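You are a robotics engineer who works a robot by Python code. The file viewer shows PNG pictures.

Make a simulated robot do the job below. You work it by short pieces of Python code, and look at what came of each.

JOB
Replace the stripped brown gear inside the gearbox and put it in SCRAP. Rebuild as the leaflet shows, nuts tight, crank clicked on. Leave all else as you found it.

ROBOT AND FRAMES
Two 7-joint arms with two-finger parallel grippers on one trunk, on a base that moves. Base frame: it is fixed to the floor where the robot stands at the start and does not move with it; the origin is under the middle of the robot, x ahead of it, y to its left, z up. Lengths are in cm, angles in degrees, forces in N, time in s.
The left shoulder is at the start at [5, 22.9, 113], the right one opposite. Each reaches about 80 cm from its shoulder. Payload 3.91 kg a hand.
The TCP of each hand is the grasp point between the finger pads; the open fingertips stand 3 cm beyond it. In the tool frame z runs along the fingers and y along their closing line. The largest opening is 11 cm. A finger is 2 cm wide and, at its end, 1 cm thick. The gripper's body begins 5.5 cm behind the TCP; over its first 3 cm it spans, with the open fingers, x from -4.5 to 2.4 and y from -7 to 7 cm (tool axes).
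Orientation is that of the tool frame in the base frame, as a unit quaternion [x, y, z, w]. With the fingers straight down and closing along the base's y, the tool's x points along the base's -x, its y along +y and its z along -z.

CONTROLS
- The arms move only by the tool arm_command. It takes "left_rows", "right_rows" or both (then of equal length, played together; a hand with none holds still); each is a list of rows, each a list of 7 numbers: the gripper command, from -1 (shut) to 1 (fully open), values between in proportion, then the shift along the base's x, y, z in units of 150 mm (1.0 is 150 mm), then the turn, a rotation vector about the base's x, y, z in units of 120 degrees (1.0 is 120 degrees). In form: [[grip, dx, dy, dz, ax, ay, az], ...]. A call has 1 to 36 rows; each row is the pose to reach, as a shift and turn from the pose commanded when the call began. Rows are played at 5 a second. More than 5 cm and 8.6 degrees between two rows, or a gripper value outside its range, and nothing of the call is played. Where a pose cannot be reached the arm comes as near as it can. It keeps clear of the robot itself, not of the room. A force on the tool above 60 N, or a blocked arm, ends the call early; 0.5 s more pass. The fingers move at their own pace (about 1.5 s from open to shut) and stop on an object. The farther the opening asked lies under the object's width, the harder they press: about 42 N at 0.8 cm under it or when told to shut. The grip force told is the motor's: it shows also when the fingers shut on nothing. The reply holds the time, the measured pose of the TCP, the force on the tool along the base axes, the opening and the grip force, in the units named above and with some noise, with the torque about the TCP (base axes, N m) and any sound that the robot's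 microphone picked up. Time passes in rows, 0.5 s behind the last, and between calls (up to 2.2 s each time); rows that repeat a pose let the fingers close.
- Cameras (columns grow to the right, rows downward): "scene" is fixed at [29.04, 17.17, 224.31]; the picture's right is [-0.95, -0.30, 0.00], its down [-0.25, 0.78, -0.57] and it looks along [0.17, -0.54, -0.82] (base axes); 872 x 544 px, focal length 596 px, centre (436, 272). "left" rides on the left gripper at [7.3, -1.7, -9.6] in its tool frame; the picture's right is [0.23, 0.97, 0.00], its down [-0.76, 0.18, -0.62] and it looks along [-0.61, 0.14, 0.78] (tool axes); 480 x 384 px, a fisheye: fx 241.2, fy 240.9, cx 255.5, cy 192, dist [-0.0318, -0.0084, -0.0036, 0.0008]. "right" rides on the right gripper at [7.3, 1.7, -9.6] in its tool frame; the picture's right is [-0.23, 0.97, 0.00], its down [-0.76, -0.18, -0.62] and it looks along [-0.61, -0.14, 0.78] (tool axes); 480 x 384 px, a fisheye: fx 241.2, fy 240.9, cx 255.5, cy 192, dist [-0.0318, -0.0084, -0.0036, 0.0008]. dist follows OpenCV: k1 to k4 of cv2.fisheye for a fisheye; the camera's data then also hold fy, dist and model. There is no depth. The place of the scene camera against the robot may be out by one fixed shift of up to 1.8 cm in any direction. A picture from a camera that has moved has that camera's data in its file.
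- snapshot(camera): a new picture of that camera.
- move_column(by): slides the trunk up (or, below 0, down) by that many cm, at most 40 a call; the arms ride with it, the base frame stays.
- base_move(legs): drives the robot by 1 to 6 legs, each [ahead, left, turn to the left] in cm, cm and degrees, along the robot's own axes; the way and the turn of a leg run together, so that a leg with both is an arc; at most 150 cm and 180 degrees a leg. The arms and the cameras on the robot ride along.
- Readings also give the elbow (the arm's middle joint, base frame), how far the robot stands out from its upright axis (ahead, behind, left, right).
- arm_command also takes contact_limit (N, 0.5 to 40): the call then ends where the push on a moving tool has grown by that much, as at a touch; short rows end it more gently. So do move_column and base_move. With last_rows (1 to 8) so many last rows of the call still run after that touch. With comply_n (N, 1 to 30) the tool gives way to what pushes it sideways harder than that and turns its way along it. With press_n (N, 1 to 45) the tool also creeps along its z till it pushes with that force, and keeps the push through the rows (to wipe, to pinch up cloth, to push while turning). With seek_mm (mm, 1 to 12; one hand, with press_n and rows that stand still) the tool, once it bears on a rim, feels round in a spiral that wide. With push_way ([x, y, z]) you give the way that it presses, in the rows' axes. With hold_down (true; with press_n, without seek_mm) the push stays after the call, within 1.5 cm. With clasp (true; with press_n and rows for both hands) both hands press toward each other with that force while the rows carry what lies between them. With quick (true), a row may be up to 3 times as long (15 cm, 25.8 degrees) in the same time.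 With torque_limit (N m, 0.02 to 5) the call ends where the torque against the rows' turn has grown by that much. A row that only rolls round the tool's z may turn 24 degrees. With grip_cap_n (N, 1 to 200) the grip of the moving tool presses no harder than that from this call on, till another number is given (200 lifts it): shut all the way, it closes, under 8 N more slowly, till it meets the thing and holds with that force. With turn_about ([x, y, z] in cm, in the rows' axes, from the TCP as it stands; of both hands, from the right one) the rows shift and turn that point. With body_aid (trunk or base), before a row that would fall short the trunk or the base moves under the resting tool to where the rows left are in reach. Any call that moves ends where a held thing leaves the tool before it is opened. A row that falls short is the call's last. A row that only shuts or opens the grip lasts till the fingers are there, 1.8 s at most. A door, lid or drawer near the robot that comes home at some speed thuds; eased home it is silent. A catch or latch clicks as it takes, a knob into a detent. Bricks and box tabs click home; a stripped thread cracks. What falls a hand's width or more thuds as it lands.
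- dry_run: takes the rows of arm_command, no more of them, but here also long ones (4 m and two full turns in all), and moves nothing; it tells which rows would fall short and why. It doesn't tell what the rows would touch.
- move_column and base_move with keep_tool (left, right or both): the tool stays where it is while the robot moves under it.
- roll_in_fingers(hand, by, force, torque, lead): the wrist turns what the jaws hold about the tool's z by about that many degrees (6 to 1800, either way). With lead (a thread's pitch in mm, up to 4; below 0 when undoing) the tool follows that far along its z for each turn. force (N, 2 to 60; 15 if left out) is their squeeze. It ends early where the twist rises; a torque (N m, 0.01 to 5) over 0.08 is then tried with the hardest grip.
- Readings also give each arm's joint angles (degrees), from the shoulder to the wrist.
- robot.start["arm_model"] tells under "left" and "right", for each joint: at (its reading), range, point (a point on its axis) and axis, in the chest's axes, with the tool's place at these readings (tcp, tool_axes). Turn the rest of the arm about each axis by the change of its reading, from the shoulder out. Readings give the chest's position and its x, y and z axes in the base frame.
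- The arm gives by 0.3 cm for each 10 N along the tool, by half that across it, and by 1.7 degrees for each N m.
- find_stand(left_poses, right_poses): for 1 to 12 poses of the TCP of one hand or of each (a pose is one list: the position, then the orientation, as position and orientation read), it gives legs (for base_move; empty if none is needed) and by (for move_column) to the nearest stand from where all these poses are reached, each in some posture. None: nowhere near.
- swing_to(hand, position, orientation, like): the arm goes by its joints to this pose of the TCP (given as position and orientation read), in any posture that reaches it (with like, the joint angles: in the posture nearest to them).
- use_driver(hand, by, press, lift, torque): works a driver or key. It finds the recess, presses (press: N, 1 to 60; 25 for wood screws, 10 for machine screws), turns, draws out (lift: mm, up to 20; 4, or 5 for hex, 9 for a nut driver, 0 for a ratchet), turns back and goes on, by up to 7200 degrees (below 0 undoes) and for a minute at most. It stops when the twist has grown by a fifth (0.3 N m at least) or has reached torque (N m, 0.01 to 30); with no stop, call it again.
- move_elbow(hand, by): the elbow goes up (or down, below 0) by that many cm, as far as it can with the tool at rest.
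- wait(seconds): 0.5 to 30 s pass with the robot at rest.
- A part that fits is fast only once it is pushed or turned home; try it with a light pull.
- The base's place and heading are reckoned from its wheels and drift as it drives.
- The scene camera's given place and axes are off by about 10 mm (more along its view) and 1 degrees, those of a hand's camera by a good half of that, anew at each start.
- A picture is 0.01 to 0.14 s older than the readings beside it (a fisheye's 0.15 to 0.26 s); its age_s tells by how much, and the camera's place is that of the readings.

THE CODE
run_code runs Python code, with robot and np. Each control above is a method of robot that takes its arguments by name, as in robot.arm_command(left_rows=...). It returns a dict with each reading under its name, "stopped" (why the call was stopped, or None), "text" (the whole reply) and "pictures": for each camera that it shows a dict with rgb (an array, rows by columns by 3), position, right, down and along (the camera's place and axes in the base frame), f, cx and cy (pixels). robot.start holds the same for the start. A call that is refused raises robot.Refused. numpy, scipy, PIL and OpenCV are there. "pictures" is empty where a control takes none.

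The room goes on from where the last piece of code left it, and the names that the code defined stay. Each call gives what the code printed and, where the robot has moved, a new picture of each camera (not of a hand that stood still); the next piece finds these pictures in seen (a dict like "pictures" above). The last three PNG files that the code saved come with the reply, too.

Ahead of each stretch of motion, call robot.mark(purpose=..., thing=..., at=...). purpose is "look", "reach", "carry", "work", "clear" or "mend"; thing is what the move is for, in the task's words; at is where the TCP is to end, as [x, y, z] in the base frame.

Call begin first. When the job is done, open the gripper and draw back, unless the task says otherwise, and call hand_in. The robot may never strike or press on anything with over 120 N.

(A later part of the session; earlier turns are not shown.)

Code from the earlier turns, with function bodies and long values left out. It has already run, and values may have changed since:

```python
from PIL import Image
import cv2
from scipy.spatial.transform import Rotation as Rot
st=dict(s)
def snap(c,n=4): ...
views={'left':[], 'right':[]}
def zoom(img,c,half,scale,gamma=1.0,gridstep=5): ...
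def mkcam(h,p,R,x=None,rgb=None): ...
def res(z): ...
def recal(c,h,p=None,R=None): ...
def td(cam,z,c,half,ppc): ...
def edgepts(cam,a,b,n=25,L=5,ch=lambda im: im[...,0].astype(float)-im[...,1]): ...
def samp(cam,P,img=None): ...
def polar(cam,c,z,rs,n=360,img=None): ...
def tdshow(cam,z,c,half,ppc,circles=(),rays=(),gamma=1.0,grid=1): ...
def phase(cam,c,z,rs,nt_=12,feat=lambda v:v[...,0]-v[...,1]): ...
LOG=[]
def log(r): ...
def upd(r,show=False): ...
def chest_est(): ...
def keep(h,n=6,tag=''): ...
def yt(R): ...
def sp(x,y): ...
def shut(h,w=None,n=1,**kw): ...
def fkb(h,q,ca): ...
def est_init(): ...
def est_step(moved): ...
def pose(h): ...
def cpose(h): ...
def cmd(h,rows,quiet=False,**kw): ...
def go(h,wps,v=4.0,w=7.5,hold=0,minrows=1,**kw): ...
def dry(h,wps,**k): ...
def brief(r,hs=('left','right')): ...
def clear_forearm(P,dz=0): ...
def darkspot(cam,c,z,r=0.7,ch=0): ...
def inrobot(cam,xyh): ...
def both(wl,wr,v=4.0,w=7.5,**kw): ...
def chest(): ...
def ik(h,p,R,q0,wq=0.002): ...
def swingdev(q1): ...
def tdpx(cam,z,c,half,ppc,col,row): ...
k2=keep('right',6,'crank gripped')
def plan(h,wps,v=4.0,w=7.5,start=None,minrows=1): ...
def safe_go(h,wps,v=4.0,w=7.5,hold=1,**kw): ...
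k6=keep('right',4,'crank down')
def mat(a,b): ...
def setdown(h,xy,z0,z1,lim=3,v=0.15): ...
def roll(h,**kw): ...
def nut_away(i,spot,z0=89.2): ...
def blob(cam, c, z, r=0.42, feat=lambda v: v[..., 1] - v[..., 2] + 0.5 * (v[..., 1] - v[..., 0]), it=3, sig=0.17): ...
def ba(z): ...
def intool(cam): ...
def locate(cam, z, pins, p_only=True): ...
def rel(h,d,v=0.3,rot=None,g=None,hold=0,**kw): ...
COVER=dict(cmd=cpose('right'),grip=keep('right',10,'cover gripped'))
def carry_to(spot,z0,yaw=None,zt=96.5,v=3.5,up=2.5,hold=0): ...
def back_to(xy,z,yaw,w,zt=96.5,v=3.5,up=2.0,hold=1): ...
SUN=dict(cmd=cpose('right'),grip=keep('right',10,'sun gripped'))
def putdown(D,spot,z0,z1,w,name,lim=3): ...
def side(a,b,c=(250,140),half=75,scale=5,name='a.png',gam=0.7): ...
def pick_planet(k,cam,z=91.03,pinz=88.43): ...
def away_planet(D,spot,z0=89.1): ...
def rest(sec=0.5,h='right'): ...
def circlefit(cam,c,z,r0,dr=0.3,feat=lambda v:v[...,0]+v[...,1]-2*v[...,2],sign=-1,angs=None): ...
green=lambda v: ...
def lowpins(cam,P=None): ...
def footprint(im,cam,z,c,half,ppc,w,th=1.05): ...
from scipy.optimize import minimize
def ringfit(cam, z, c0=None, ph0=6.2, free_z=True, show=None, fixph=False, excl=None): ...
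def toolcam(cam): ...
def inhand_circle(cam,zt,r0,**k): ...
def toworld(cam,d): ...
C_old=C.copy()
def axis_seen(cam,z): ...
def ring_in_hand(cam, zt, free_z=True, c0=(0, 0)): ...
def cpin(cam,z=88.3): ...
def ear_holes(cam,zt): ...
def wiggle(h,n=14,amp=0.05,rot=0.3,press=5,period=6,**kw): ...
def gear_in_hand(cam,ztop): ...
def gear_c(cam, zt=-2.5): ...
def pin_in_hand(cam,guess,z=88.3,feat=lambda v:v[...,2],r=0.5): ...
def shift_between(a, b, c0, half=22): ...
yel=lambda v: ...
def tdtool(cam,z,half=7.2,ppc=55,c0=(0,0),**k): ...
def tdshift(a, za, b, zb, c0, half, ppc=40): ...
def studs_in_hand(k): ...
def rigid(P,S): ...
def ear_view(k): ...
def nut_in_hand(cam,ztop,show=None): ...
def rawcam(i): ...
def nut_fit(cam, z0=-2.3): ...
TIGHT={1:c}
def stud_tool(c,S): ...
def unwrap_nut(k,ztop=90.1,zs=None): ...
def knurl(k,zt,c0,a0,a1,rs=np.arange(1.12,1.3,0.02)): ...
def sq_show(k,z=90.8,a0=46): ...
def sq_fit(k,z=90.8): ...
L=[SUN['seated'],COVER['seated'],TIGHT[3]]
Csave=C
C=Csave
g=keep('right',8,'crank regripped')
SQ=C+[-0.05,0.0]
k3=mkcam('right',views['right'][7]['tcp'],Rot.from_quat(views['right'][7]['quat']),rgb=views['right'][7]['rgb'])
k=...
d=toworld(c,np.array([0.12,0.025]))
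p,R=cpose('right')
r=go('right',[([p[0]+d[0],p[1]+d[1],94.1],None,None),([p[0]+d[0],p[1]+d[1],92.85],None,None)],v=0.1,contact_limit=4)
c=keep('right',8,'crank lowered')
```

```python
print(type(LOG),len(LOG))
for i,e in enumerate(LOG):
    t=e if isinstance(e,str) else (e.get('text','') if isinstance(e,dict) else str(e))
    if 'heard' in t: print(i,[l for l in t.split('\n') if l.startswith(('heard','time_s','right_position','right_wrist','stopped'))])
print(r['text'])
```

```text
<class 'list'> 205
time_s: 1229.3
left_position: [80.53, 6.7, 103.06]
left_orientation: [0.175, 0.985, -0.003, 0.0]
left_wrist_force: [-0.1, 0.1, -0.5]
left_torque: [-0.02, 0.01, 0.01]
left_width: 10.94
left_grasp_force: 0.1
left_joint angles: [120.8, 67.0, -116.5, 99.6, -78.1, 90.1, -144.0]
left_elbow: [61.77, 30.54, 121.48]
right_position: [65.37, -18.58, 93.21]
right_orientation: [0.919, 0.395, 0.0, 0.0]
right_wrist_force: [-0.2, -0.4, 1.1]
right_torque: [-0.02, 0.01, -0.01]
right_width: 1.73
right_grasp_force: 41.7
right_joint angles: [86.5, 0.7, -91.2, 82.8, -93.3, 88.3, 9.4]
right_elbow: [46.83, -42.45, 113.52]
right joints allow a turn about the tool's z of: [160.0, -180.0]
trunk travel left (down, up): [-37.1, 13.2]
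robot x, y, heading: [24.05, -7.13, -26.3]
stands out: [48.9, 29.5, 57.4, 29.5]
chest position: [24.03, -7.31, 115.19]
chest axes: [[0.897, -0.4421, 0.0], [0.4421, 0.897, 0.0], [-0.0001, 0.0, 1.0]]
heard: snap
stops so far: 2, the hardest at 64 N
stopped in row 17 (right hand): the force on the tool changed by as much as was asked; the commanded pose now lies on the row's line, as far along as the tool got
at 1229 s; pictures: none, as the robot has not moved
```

```python
p,R=pose('right')
robot.mark(purpose='work',thing='crank',at=[*p[:2],p[2]+0.2])
r=go('right',[(p+[0,0,0.6],None,None)],v=0.05,contact_limit=4)
print([l for l in r['text'].split('\n') if 'heard' in l or 'stopped' in l])
c2=keep('right',8,'crank pulled lightly')
print('rise',c2['p'][2]-p[2])
side(c,c2,name='a.png',c=(250,130),gam=0.8)
```

```text
t=1231.1 stopped=stopped in row 6 (right hand): the force on the tool changed by as much as was asked; the commanded pose now lies on the row's line, as far along as the tool got
 right: p=[ 65.37 -18.6   93.21] (read [65.38, -18.58, 93.24]) yaw=-133.5 tilt=0.0 F=[0.3, 0.0, -0.5] T=[0.0, -0.01, 0.02] w=1.73 gf=42.1 q=[86.5, 0.8, -91.2, 82.8, -93.3, 88.3, 9.4]
["stopped in row 6 (right hand): the force on the tool changed by as much as was asked; the commanded pose now lies on the row's line, as far along as the tool got"]
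rise -0.0033258327887182304
at 1231 s; pictures: scene, a.png
```

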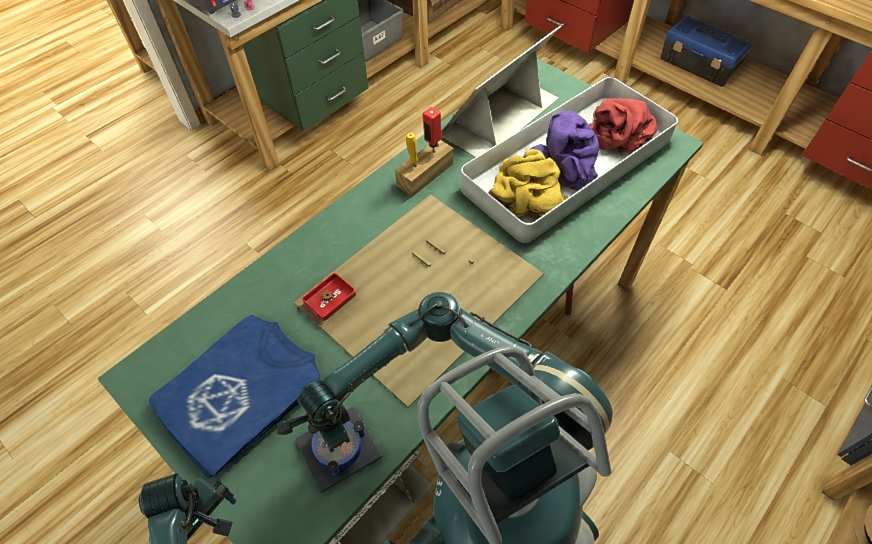

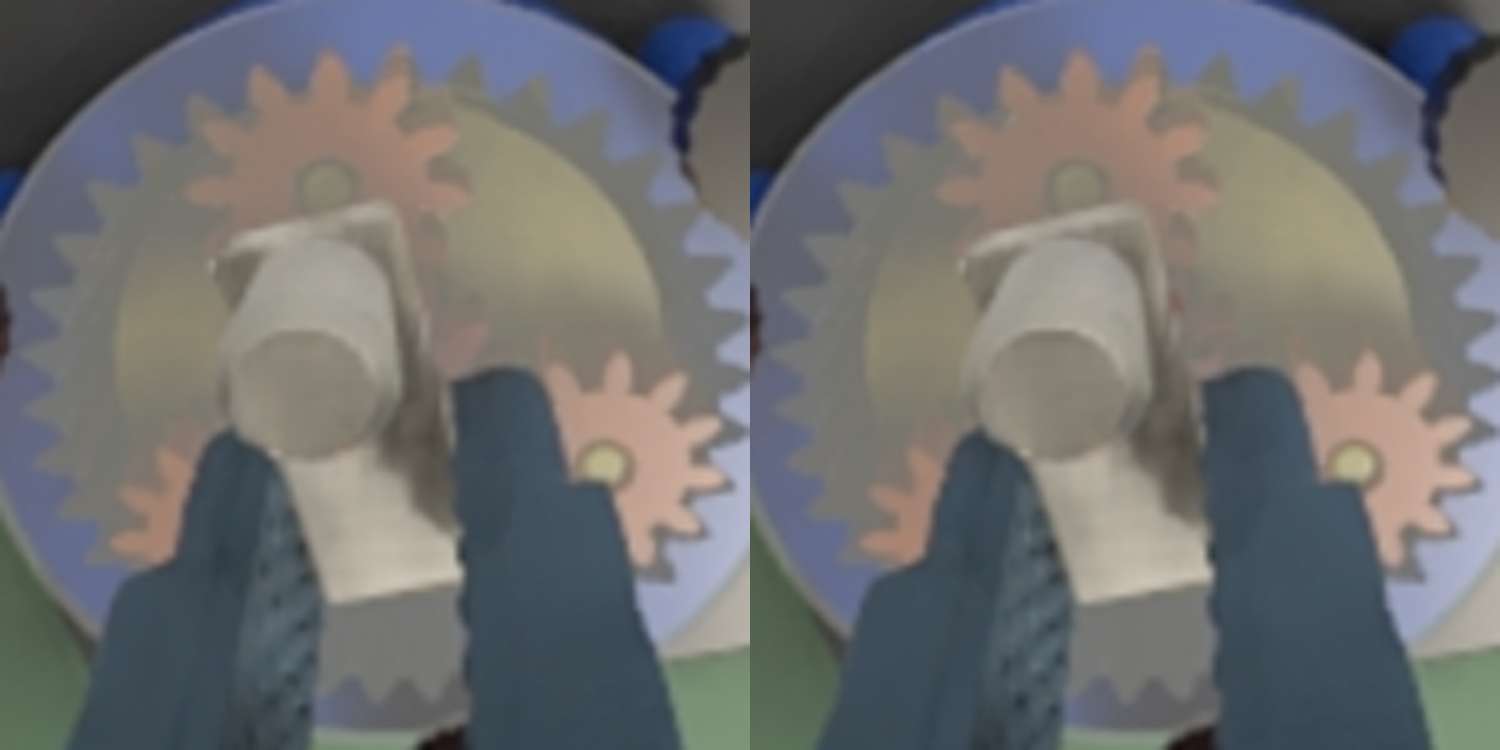

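```python
for i in (2,3,4):
    v=views['right'][i]; print(i,v['tag'],v['tcp'],np.round(yt(Rot.from_quat(v['quat'])),1),v['w'],v['stance'])
p,R=pose('right')
end=np.array([63.0,-21.0,106.0])
robot.mark(purpose='clear',thing='crank',at=[*end])
shut('right',4.0,1,quiet=True)
r=safe_go('right',[(p+[0,0,4.5],None,None),([64.6,-19.3,102],None,1.0),(end,None,None)],v=2.5,hold=4)
c=keep('right',12,'final')
sc=snap('scene',8)
Image.fromarray(np.hstack([tdshow(c,88.5,C,9,45,gamma=0.8,grid=0)]+[tdshow(mkcam('right',views['right'][4]['tcp'],Rot.from_quat(views['right'][4]['quat']),rgb=views['right'][4]['rgb']),88.5,C_old,9,45,gamma=0.8,grid=0)])).save('a.png')
Image.fromarray(sc['rgb']).resize((1308,816),Image.LANCZOS).save('b.png')
Image.fromarray(robot.start['pictures']['scene']['rgb']).resize((1308,816),Image.LANCZOS).save('c.png')
```

```text
2 over box [ 51.42 -46.02 104.04] [-55.    0.3] 10.98 5
3 over box [ 64.76 -19.97  98.44] [-79.9   0.4] 10.98 5
4 over crank [ 65.7  -18.3   97.37] [-133.1    0.2] 7.0 5
t=1233.9 stopped=None
 right: p=[ 62.97 -21.05 106.  ] (read [63.0, -21.04, 106.08]) yaw=-133.4 tilt=0.1 F=[-0.1, -0.9, 0.8] T=[0.0, 0.02, 0.01] w=11.0 gf=0.0 q=[97.8, 6.2, -81.2, 88.5, -82.4, 99.7, 10.7]
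  * right_mean force: [-0.13, 0.07, -0.06]
  est-cmd [-0.03 -0.05  0.  ]
at 1234 s; pictures: scene, right, a.png, b.png, c.png
```

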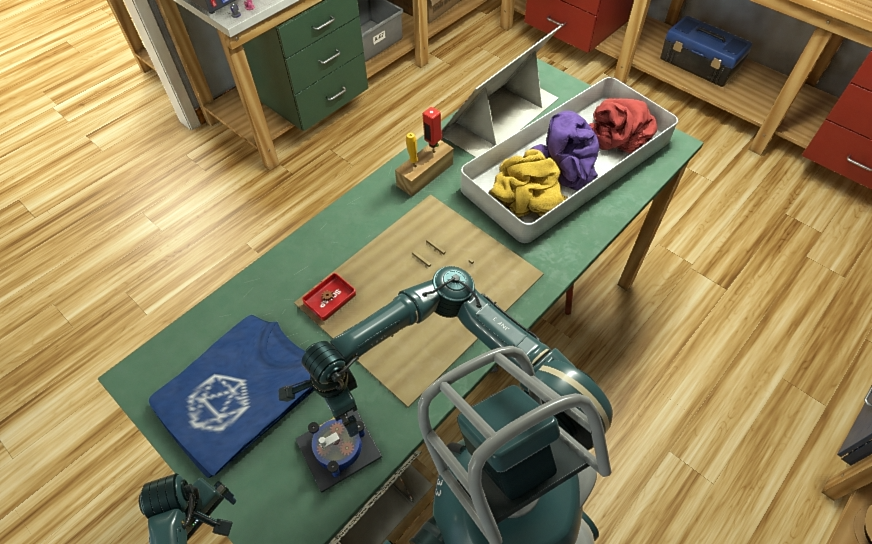

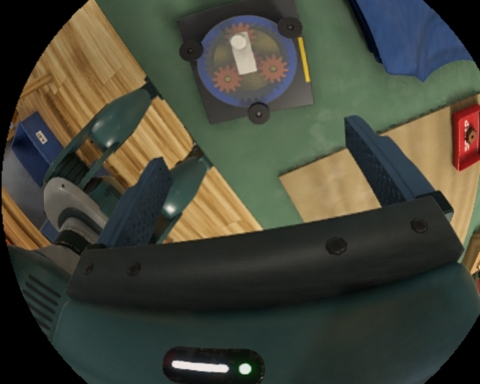

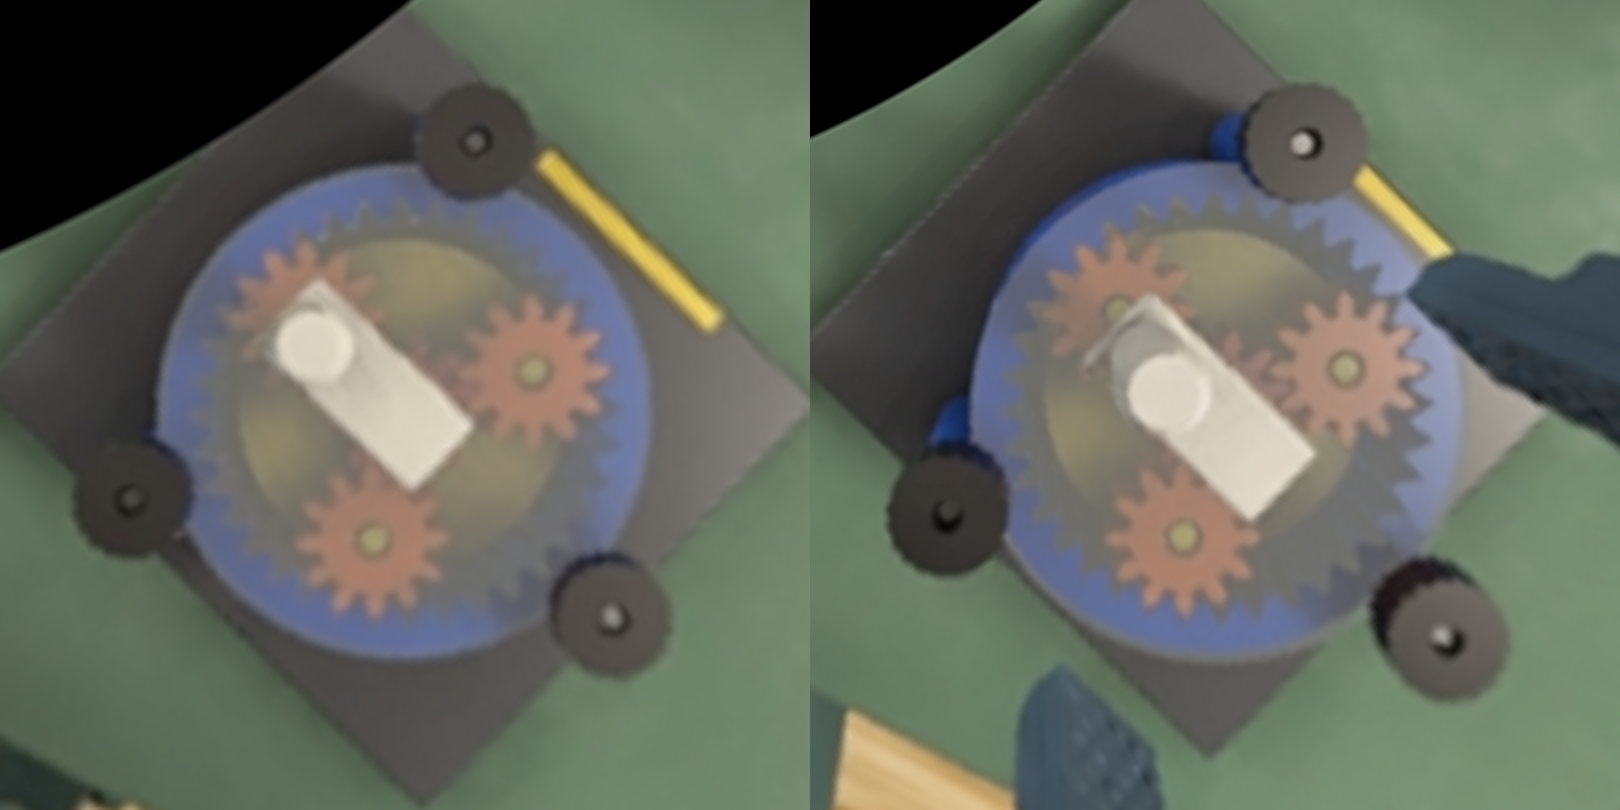

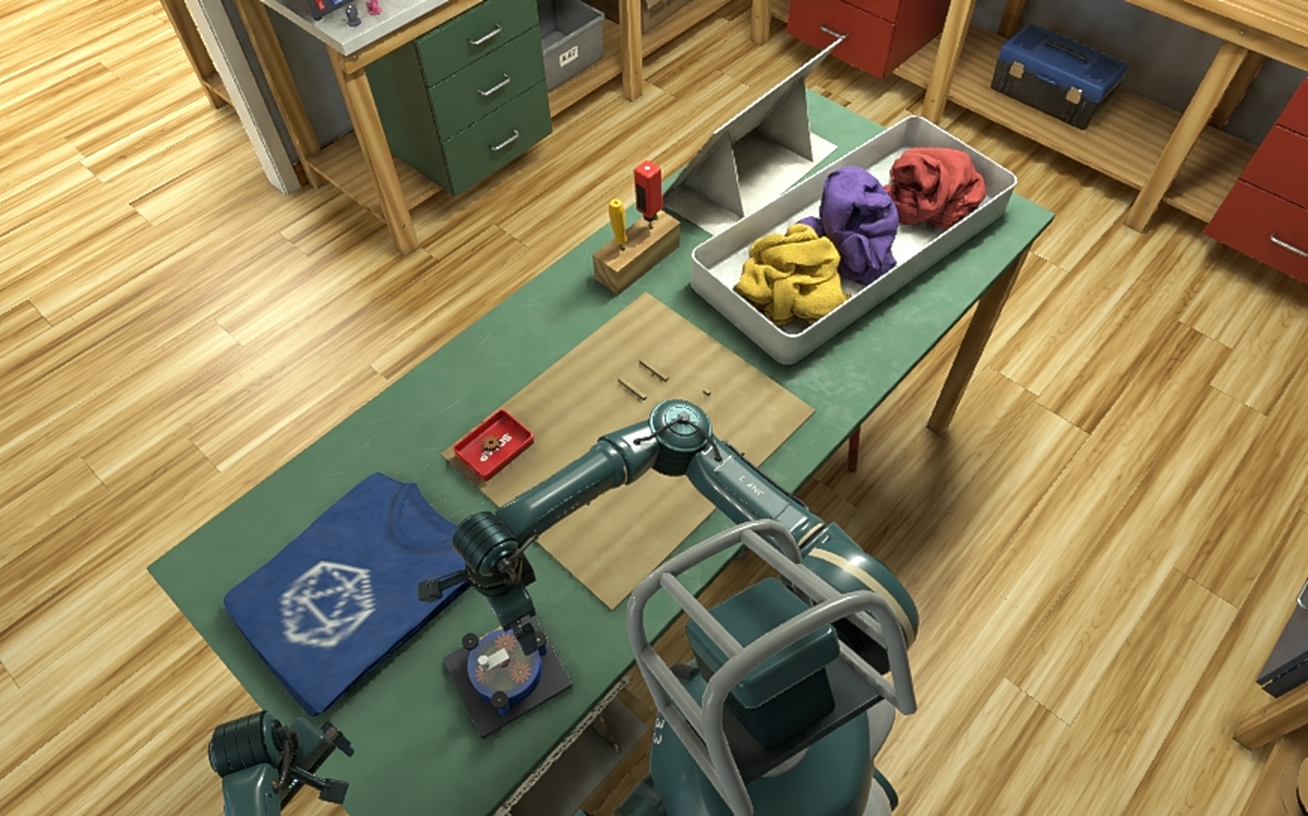

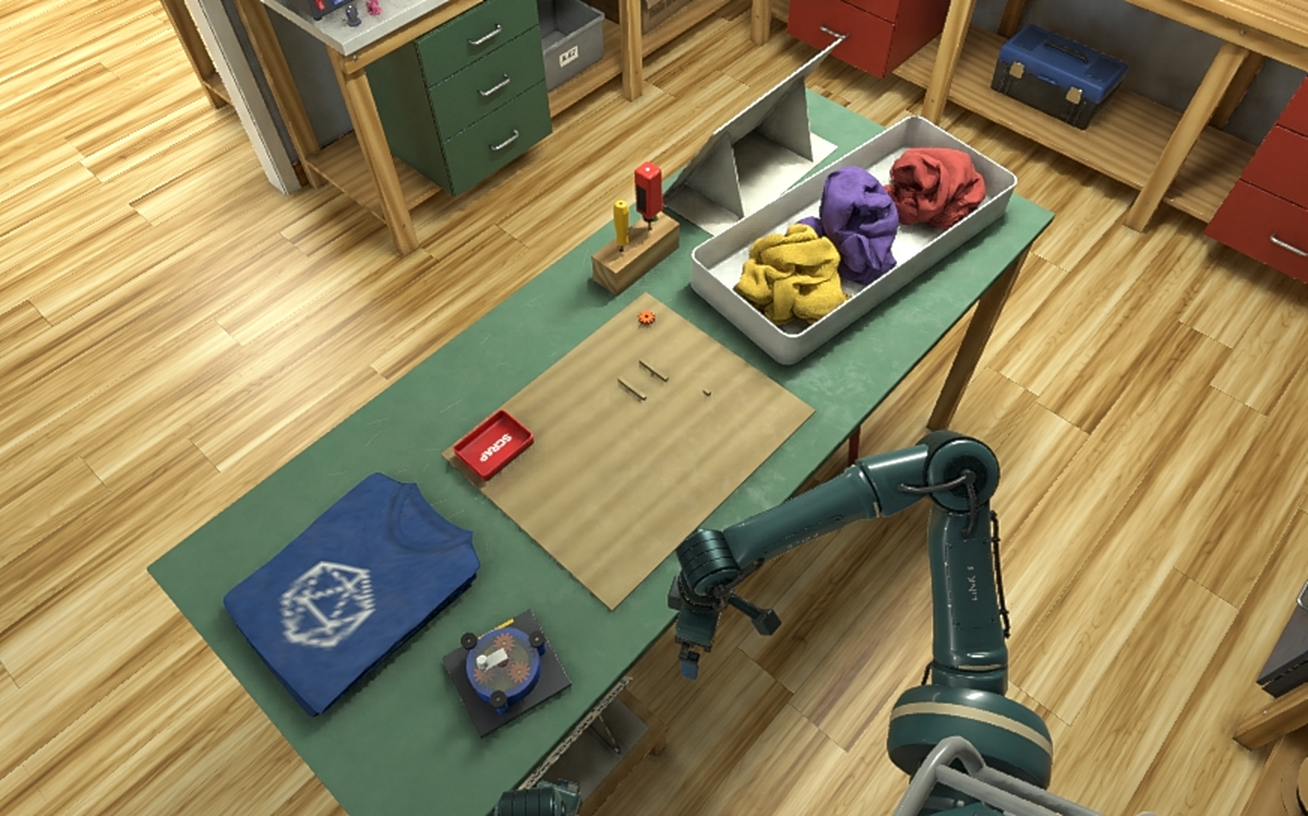

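```python
o7=k3; n7=[v for v in views['right'] if v['tag']=='crank over square'][-1]
n6=[v for v in views['right'] if v['tag']=='crank lowered'][-1]
rows=[]
for im in (views['right'][6]['rgb'],n6['rgb']):
    rows.append(np.hstack([zoom(im,q,32,7,0.6,0) for q in ((332,82),(155,122),(270,212))]))
Image.fromarray(np.vstack(rows)).save('a.png')
s0=robot.start['pictures']['scene']['rgb']
Image.fromarray(np.vstack([np.hstack([zoom(im,q,55,4,0.9,0) for q in ((328,296),(425,152),(338,448))]) for im in (s0,sc['rgb'])])).save('b.png')
print(st['left_width'],st['right_width'],st['left_position'],st['right_position'])
```

```text
10.94 11.0 [80.54, 6.7, 103.06] [63.0, -21.04, 106.08]
at 1234 s; pictures: a.png, b.png
```

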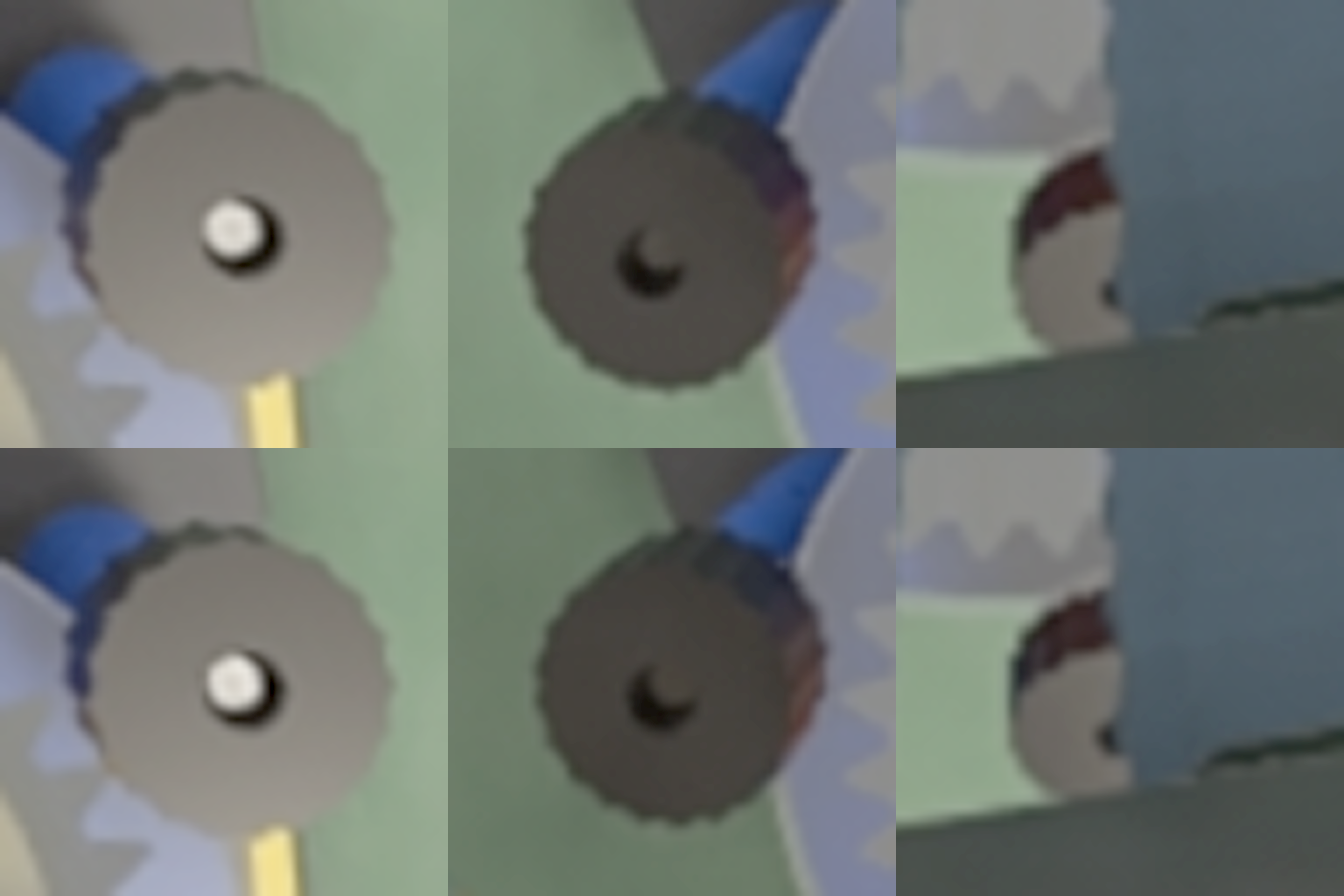

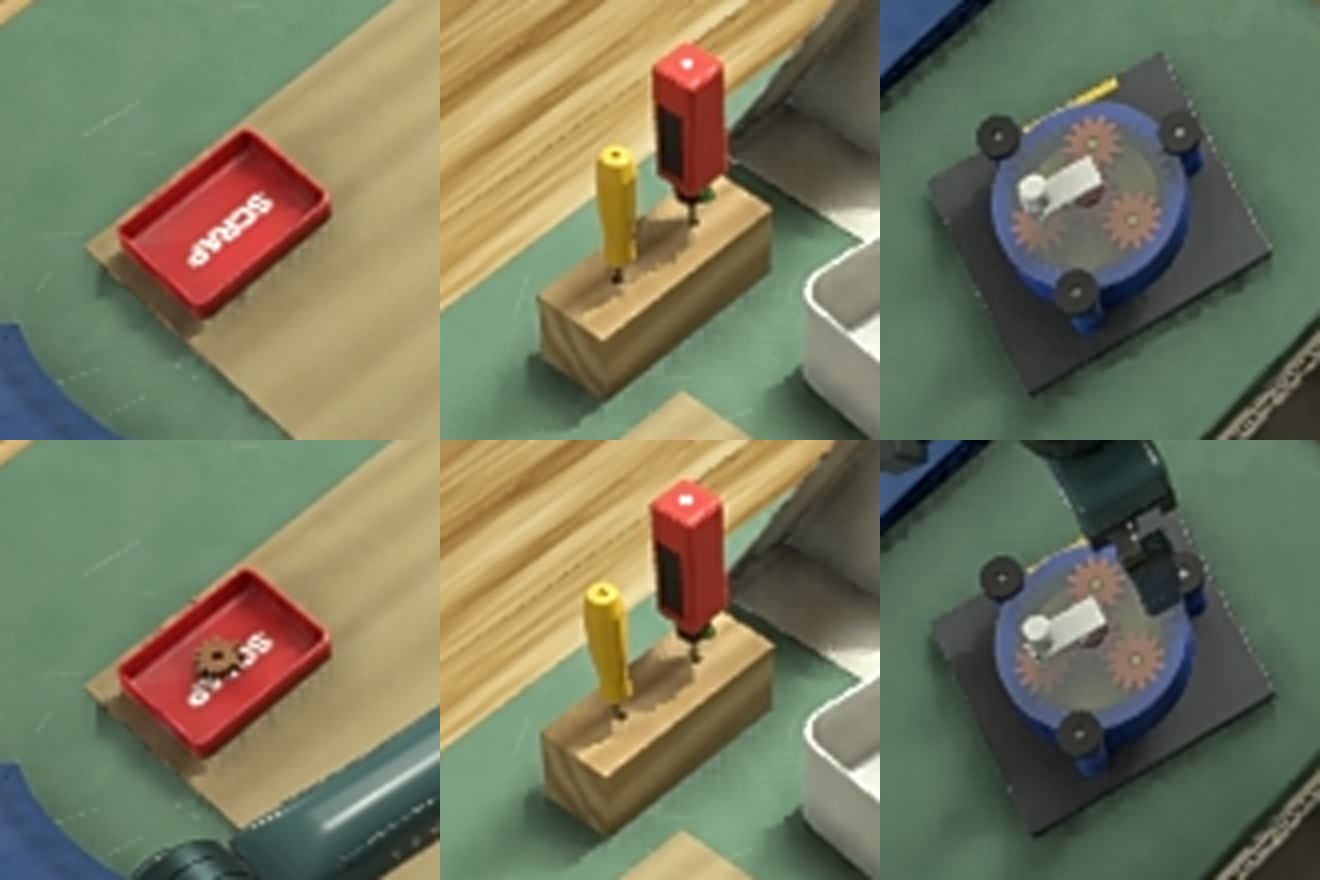

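Request:
hand_in()

```text
Handed in.
```

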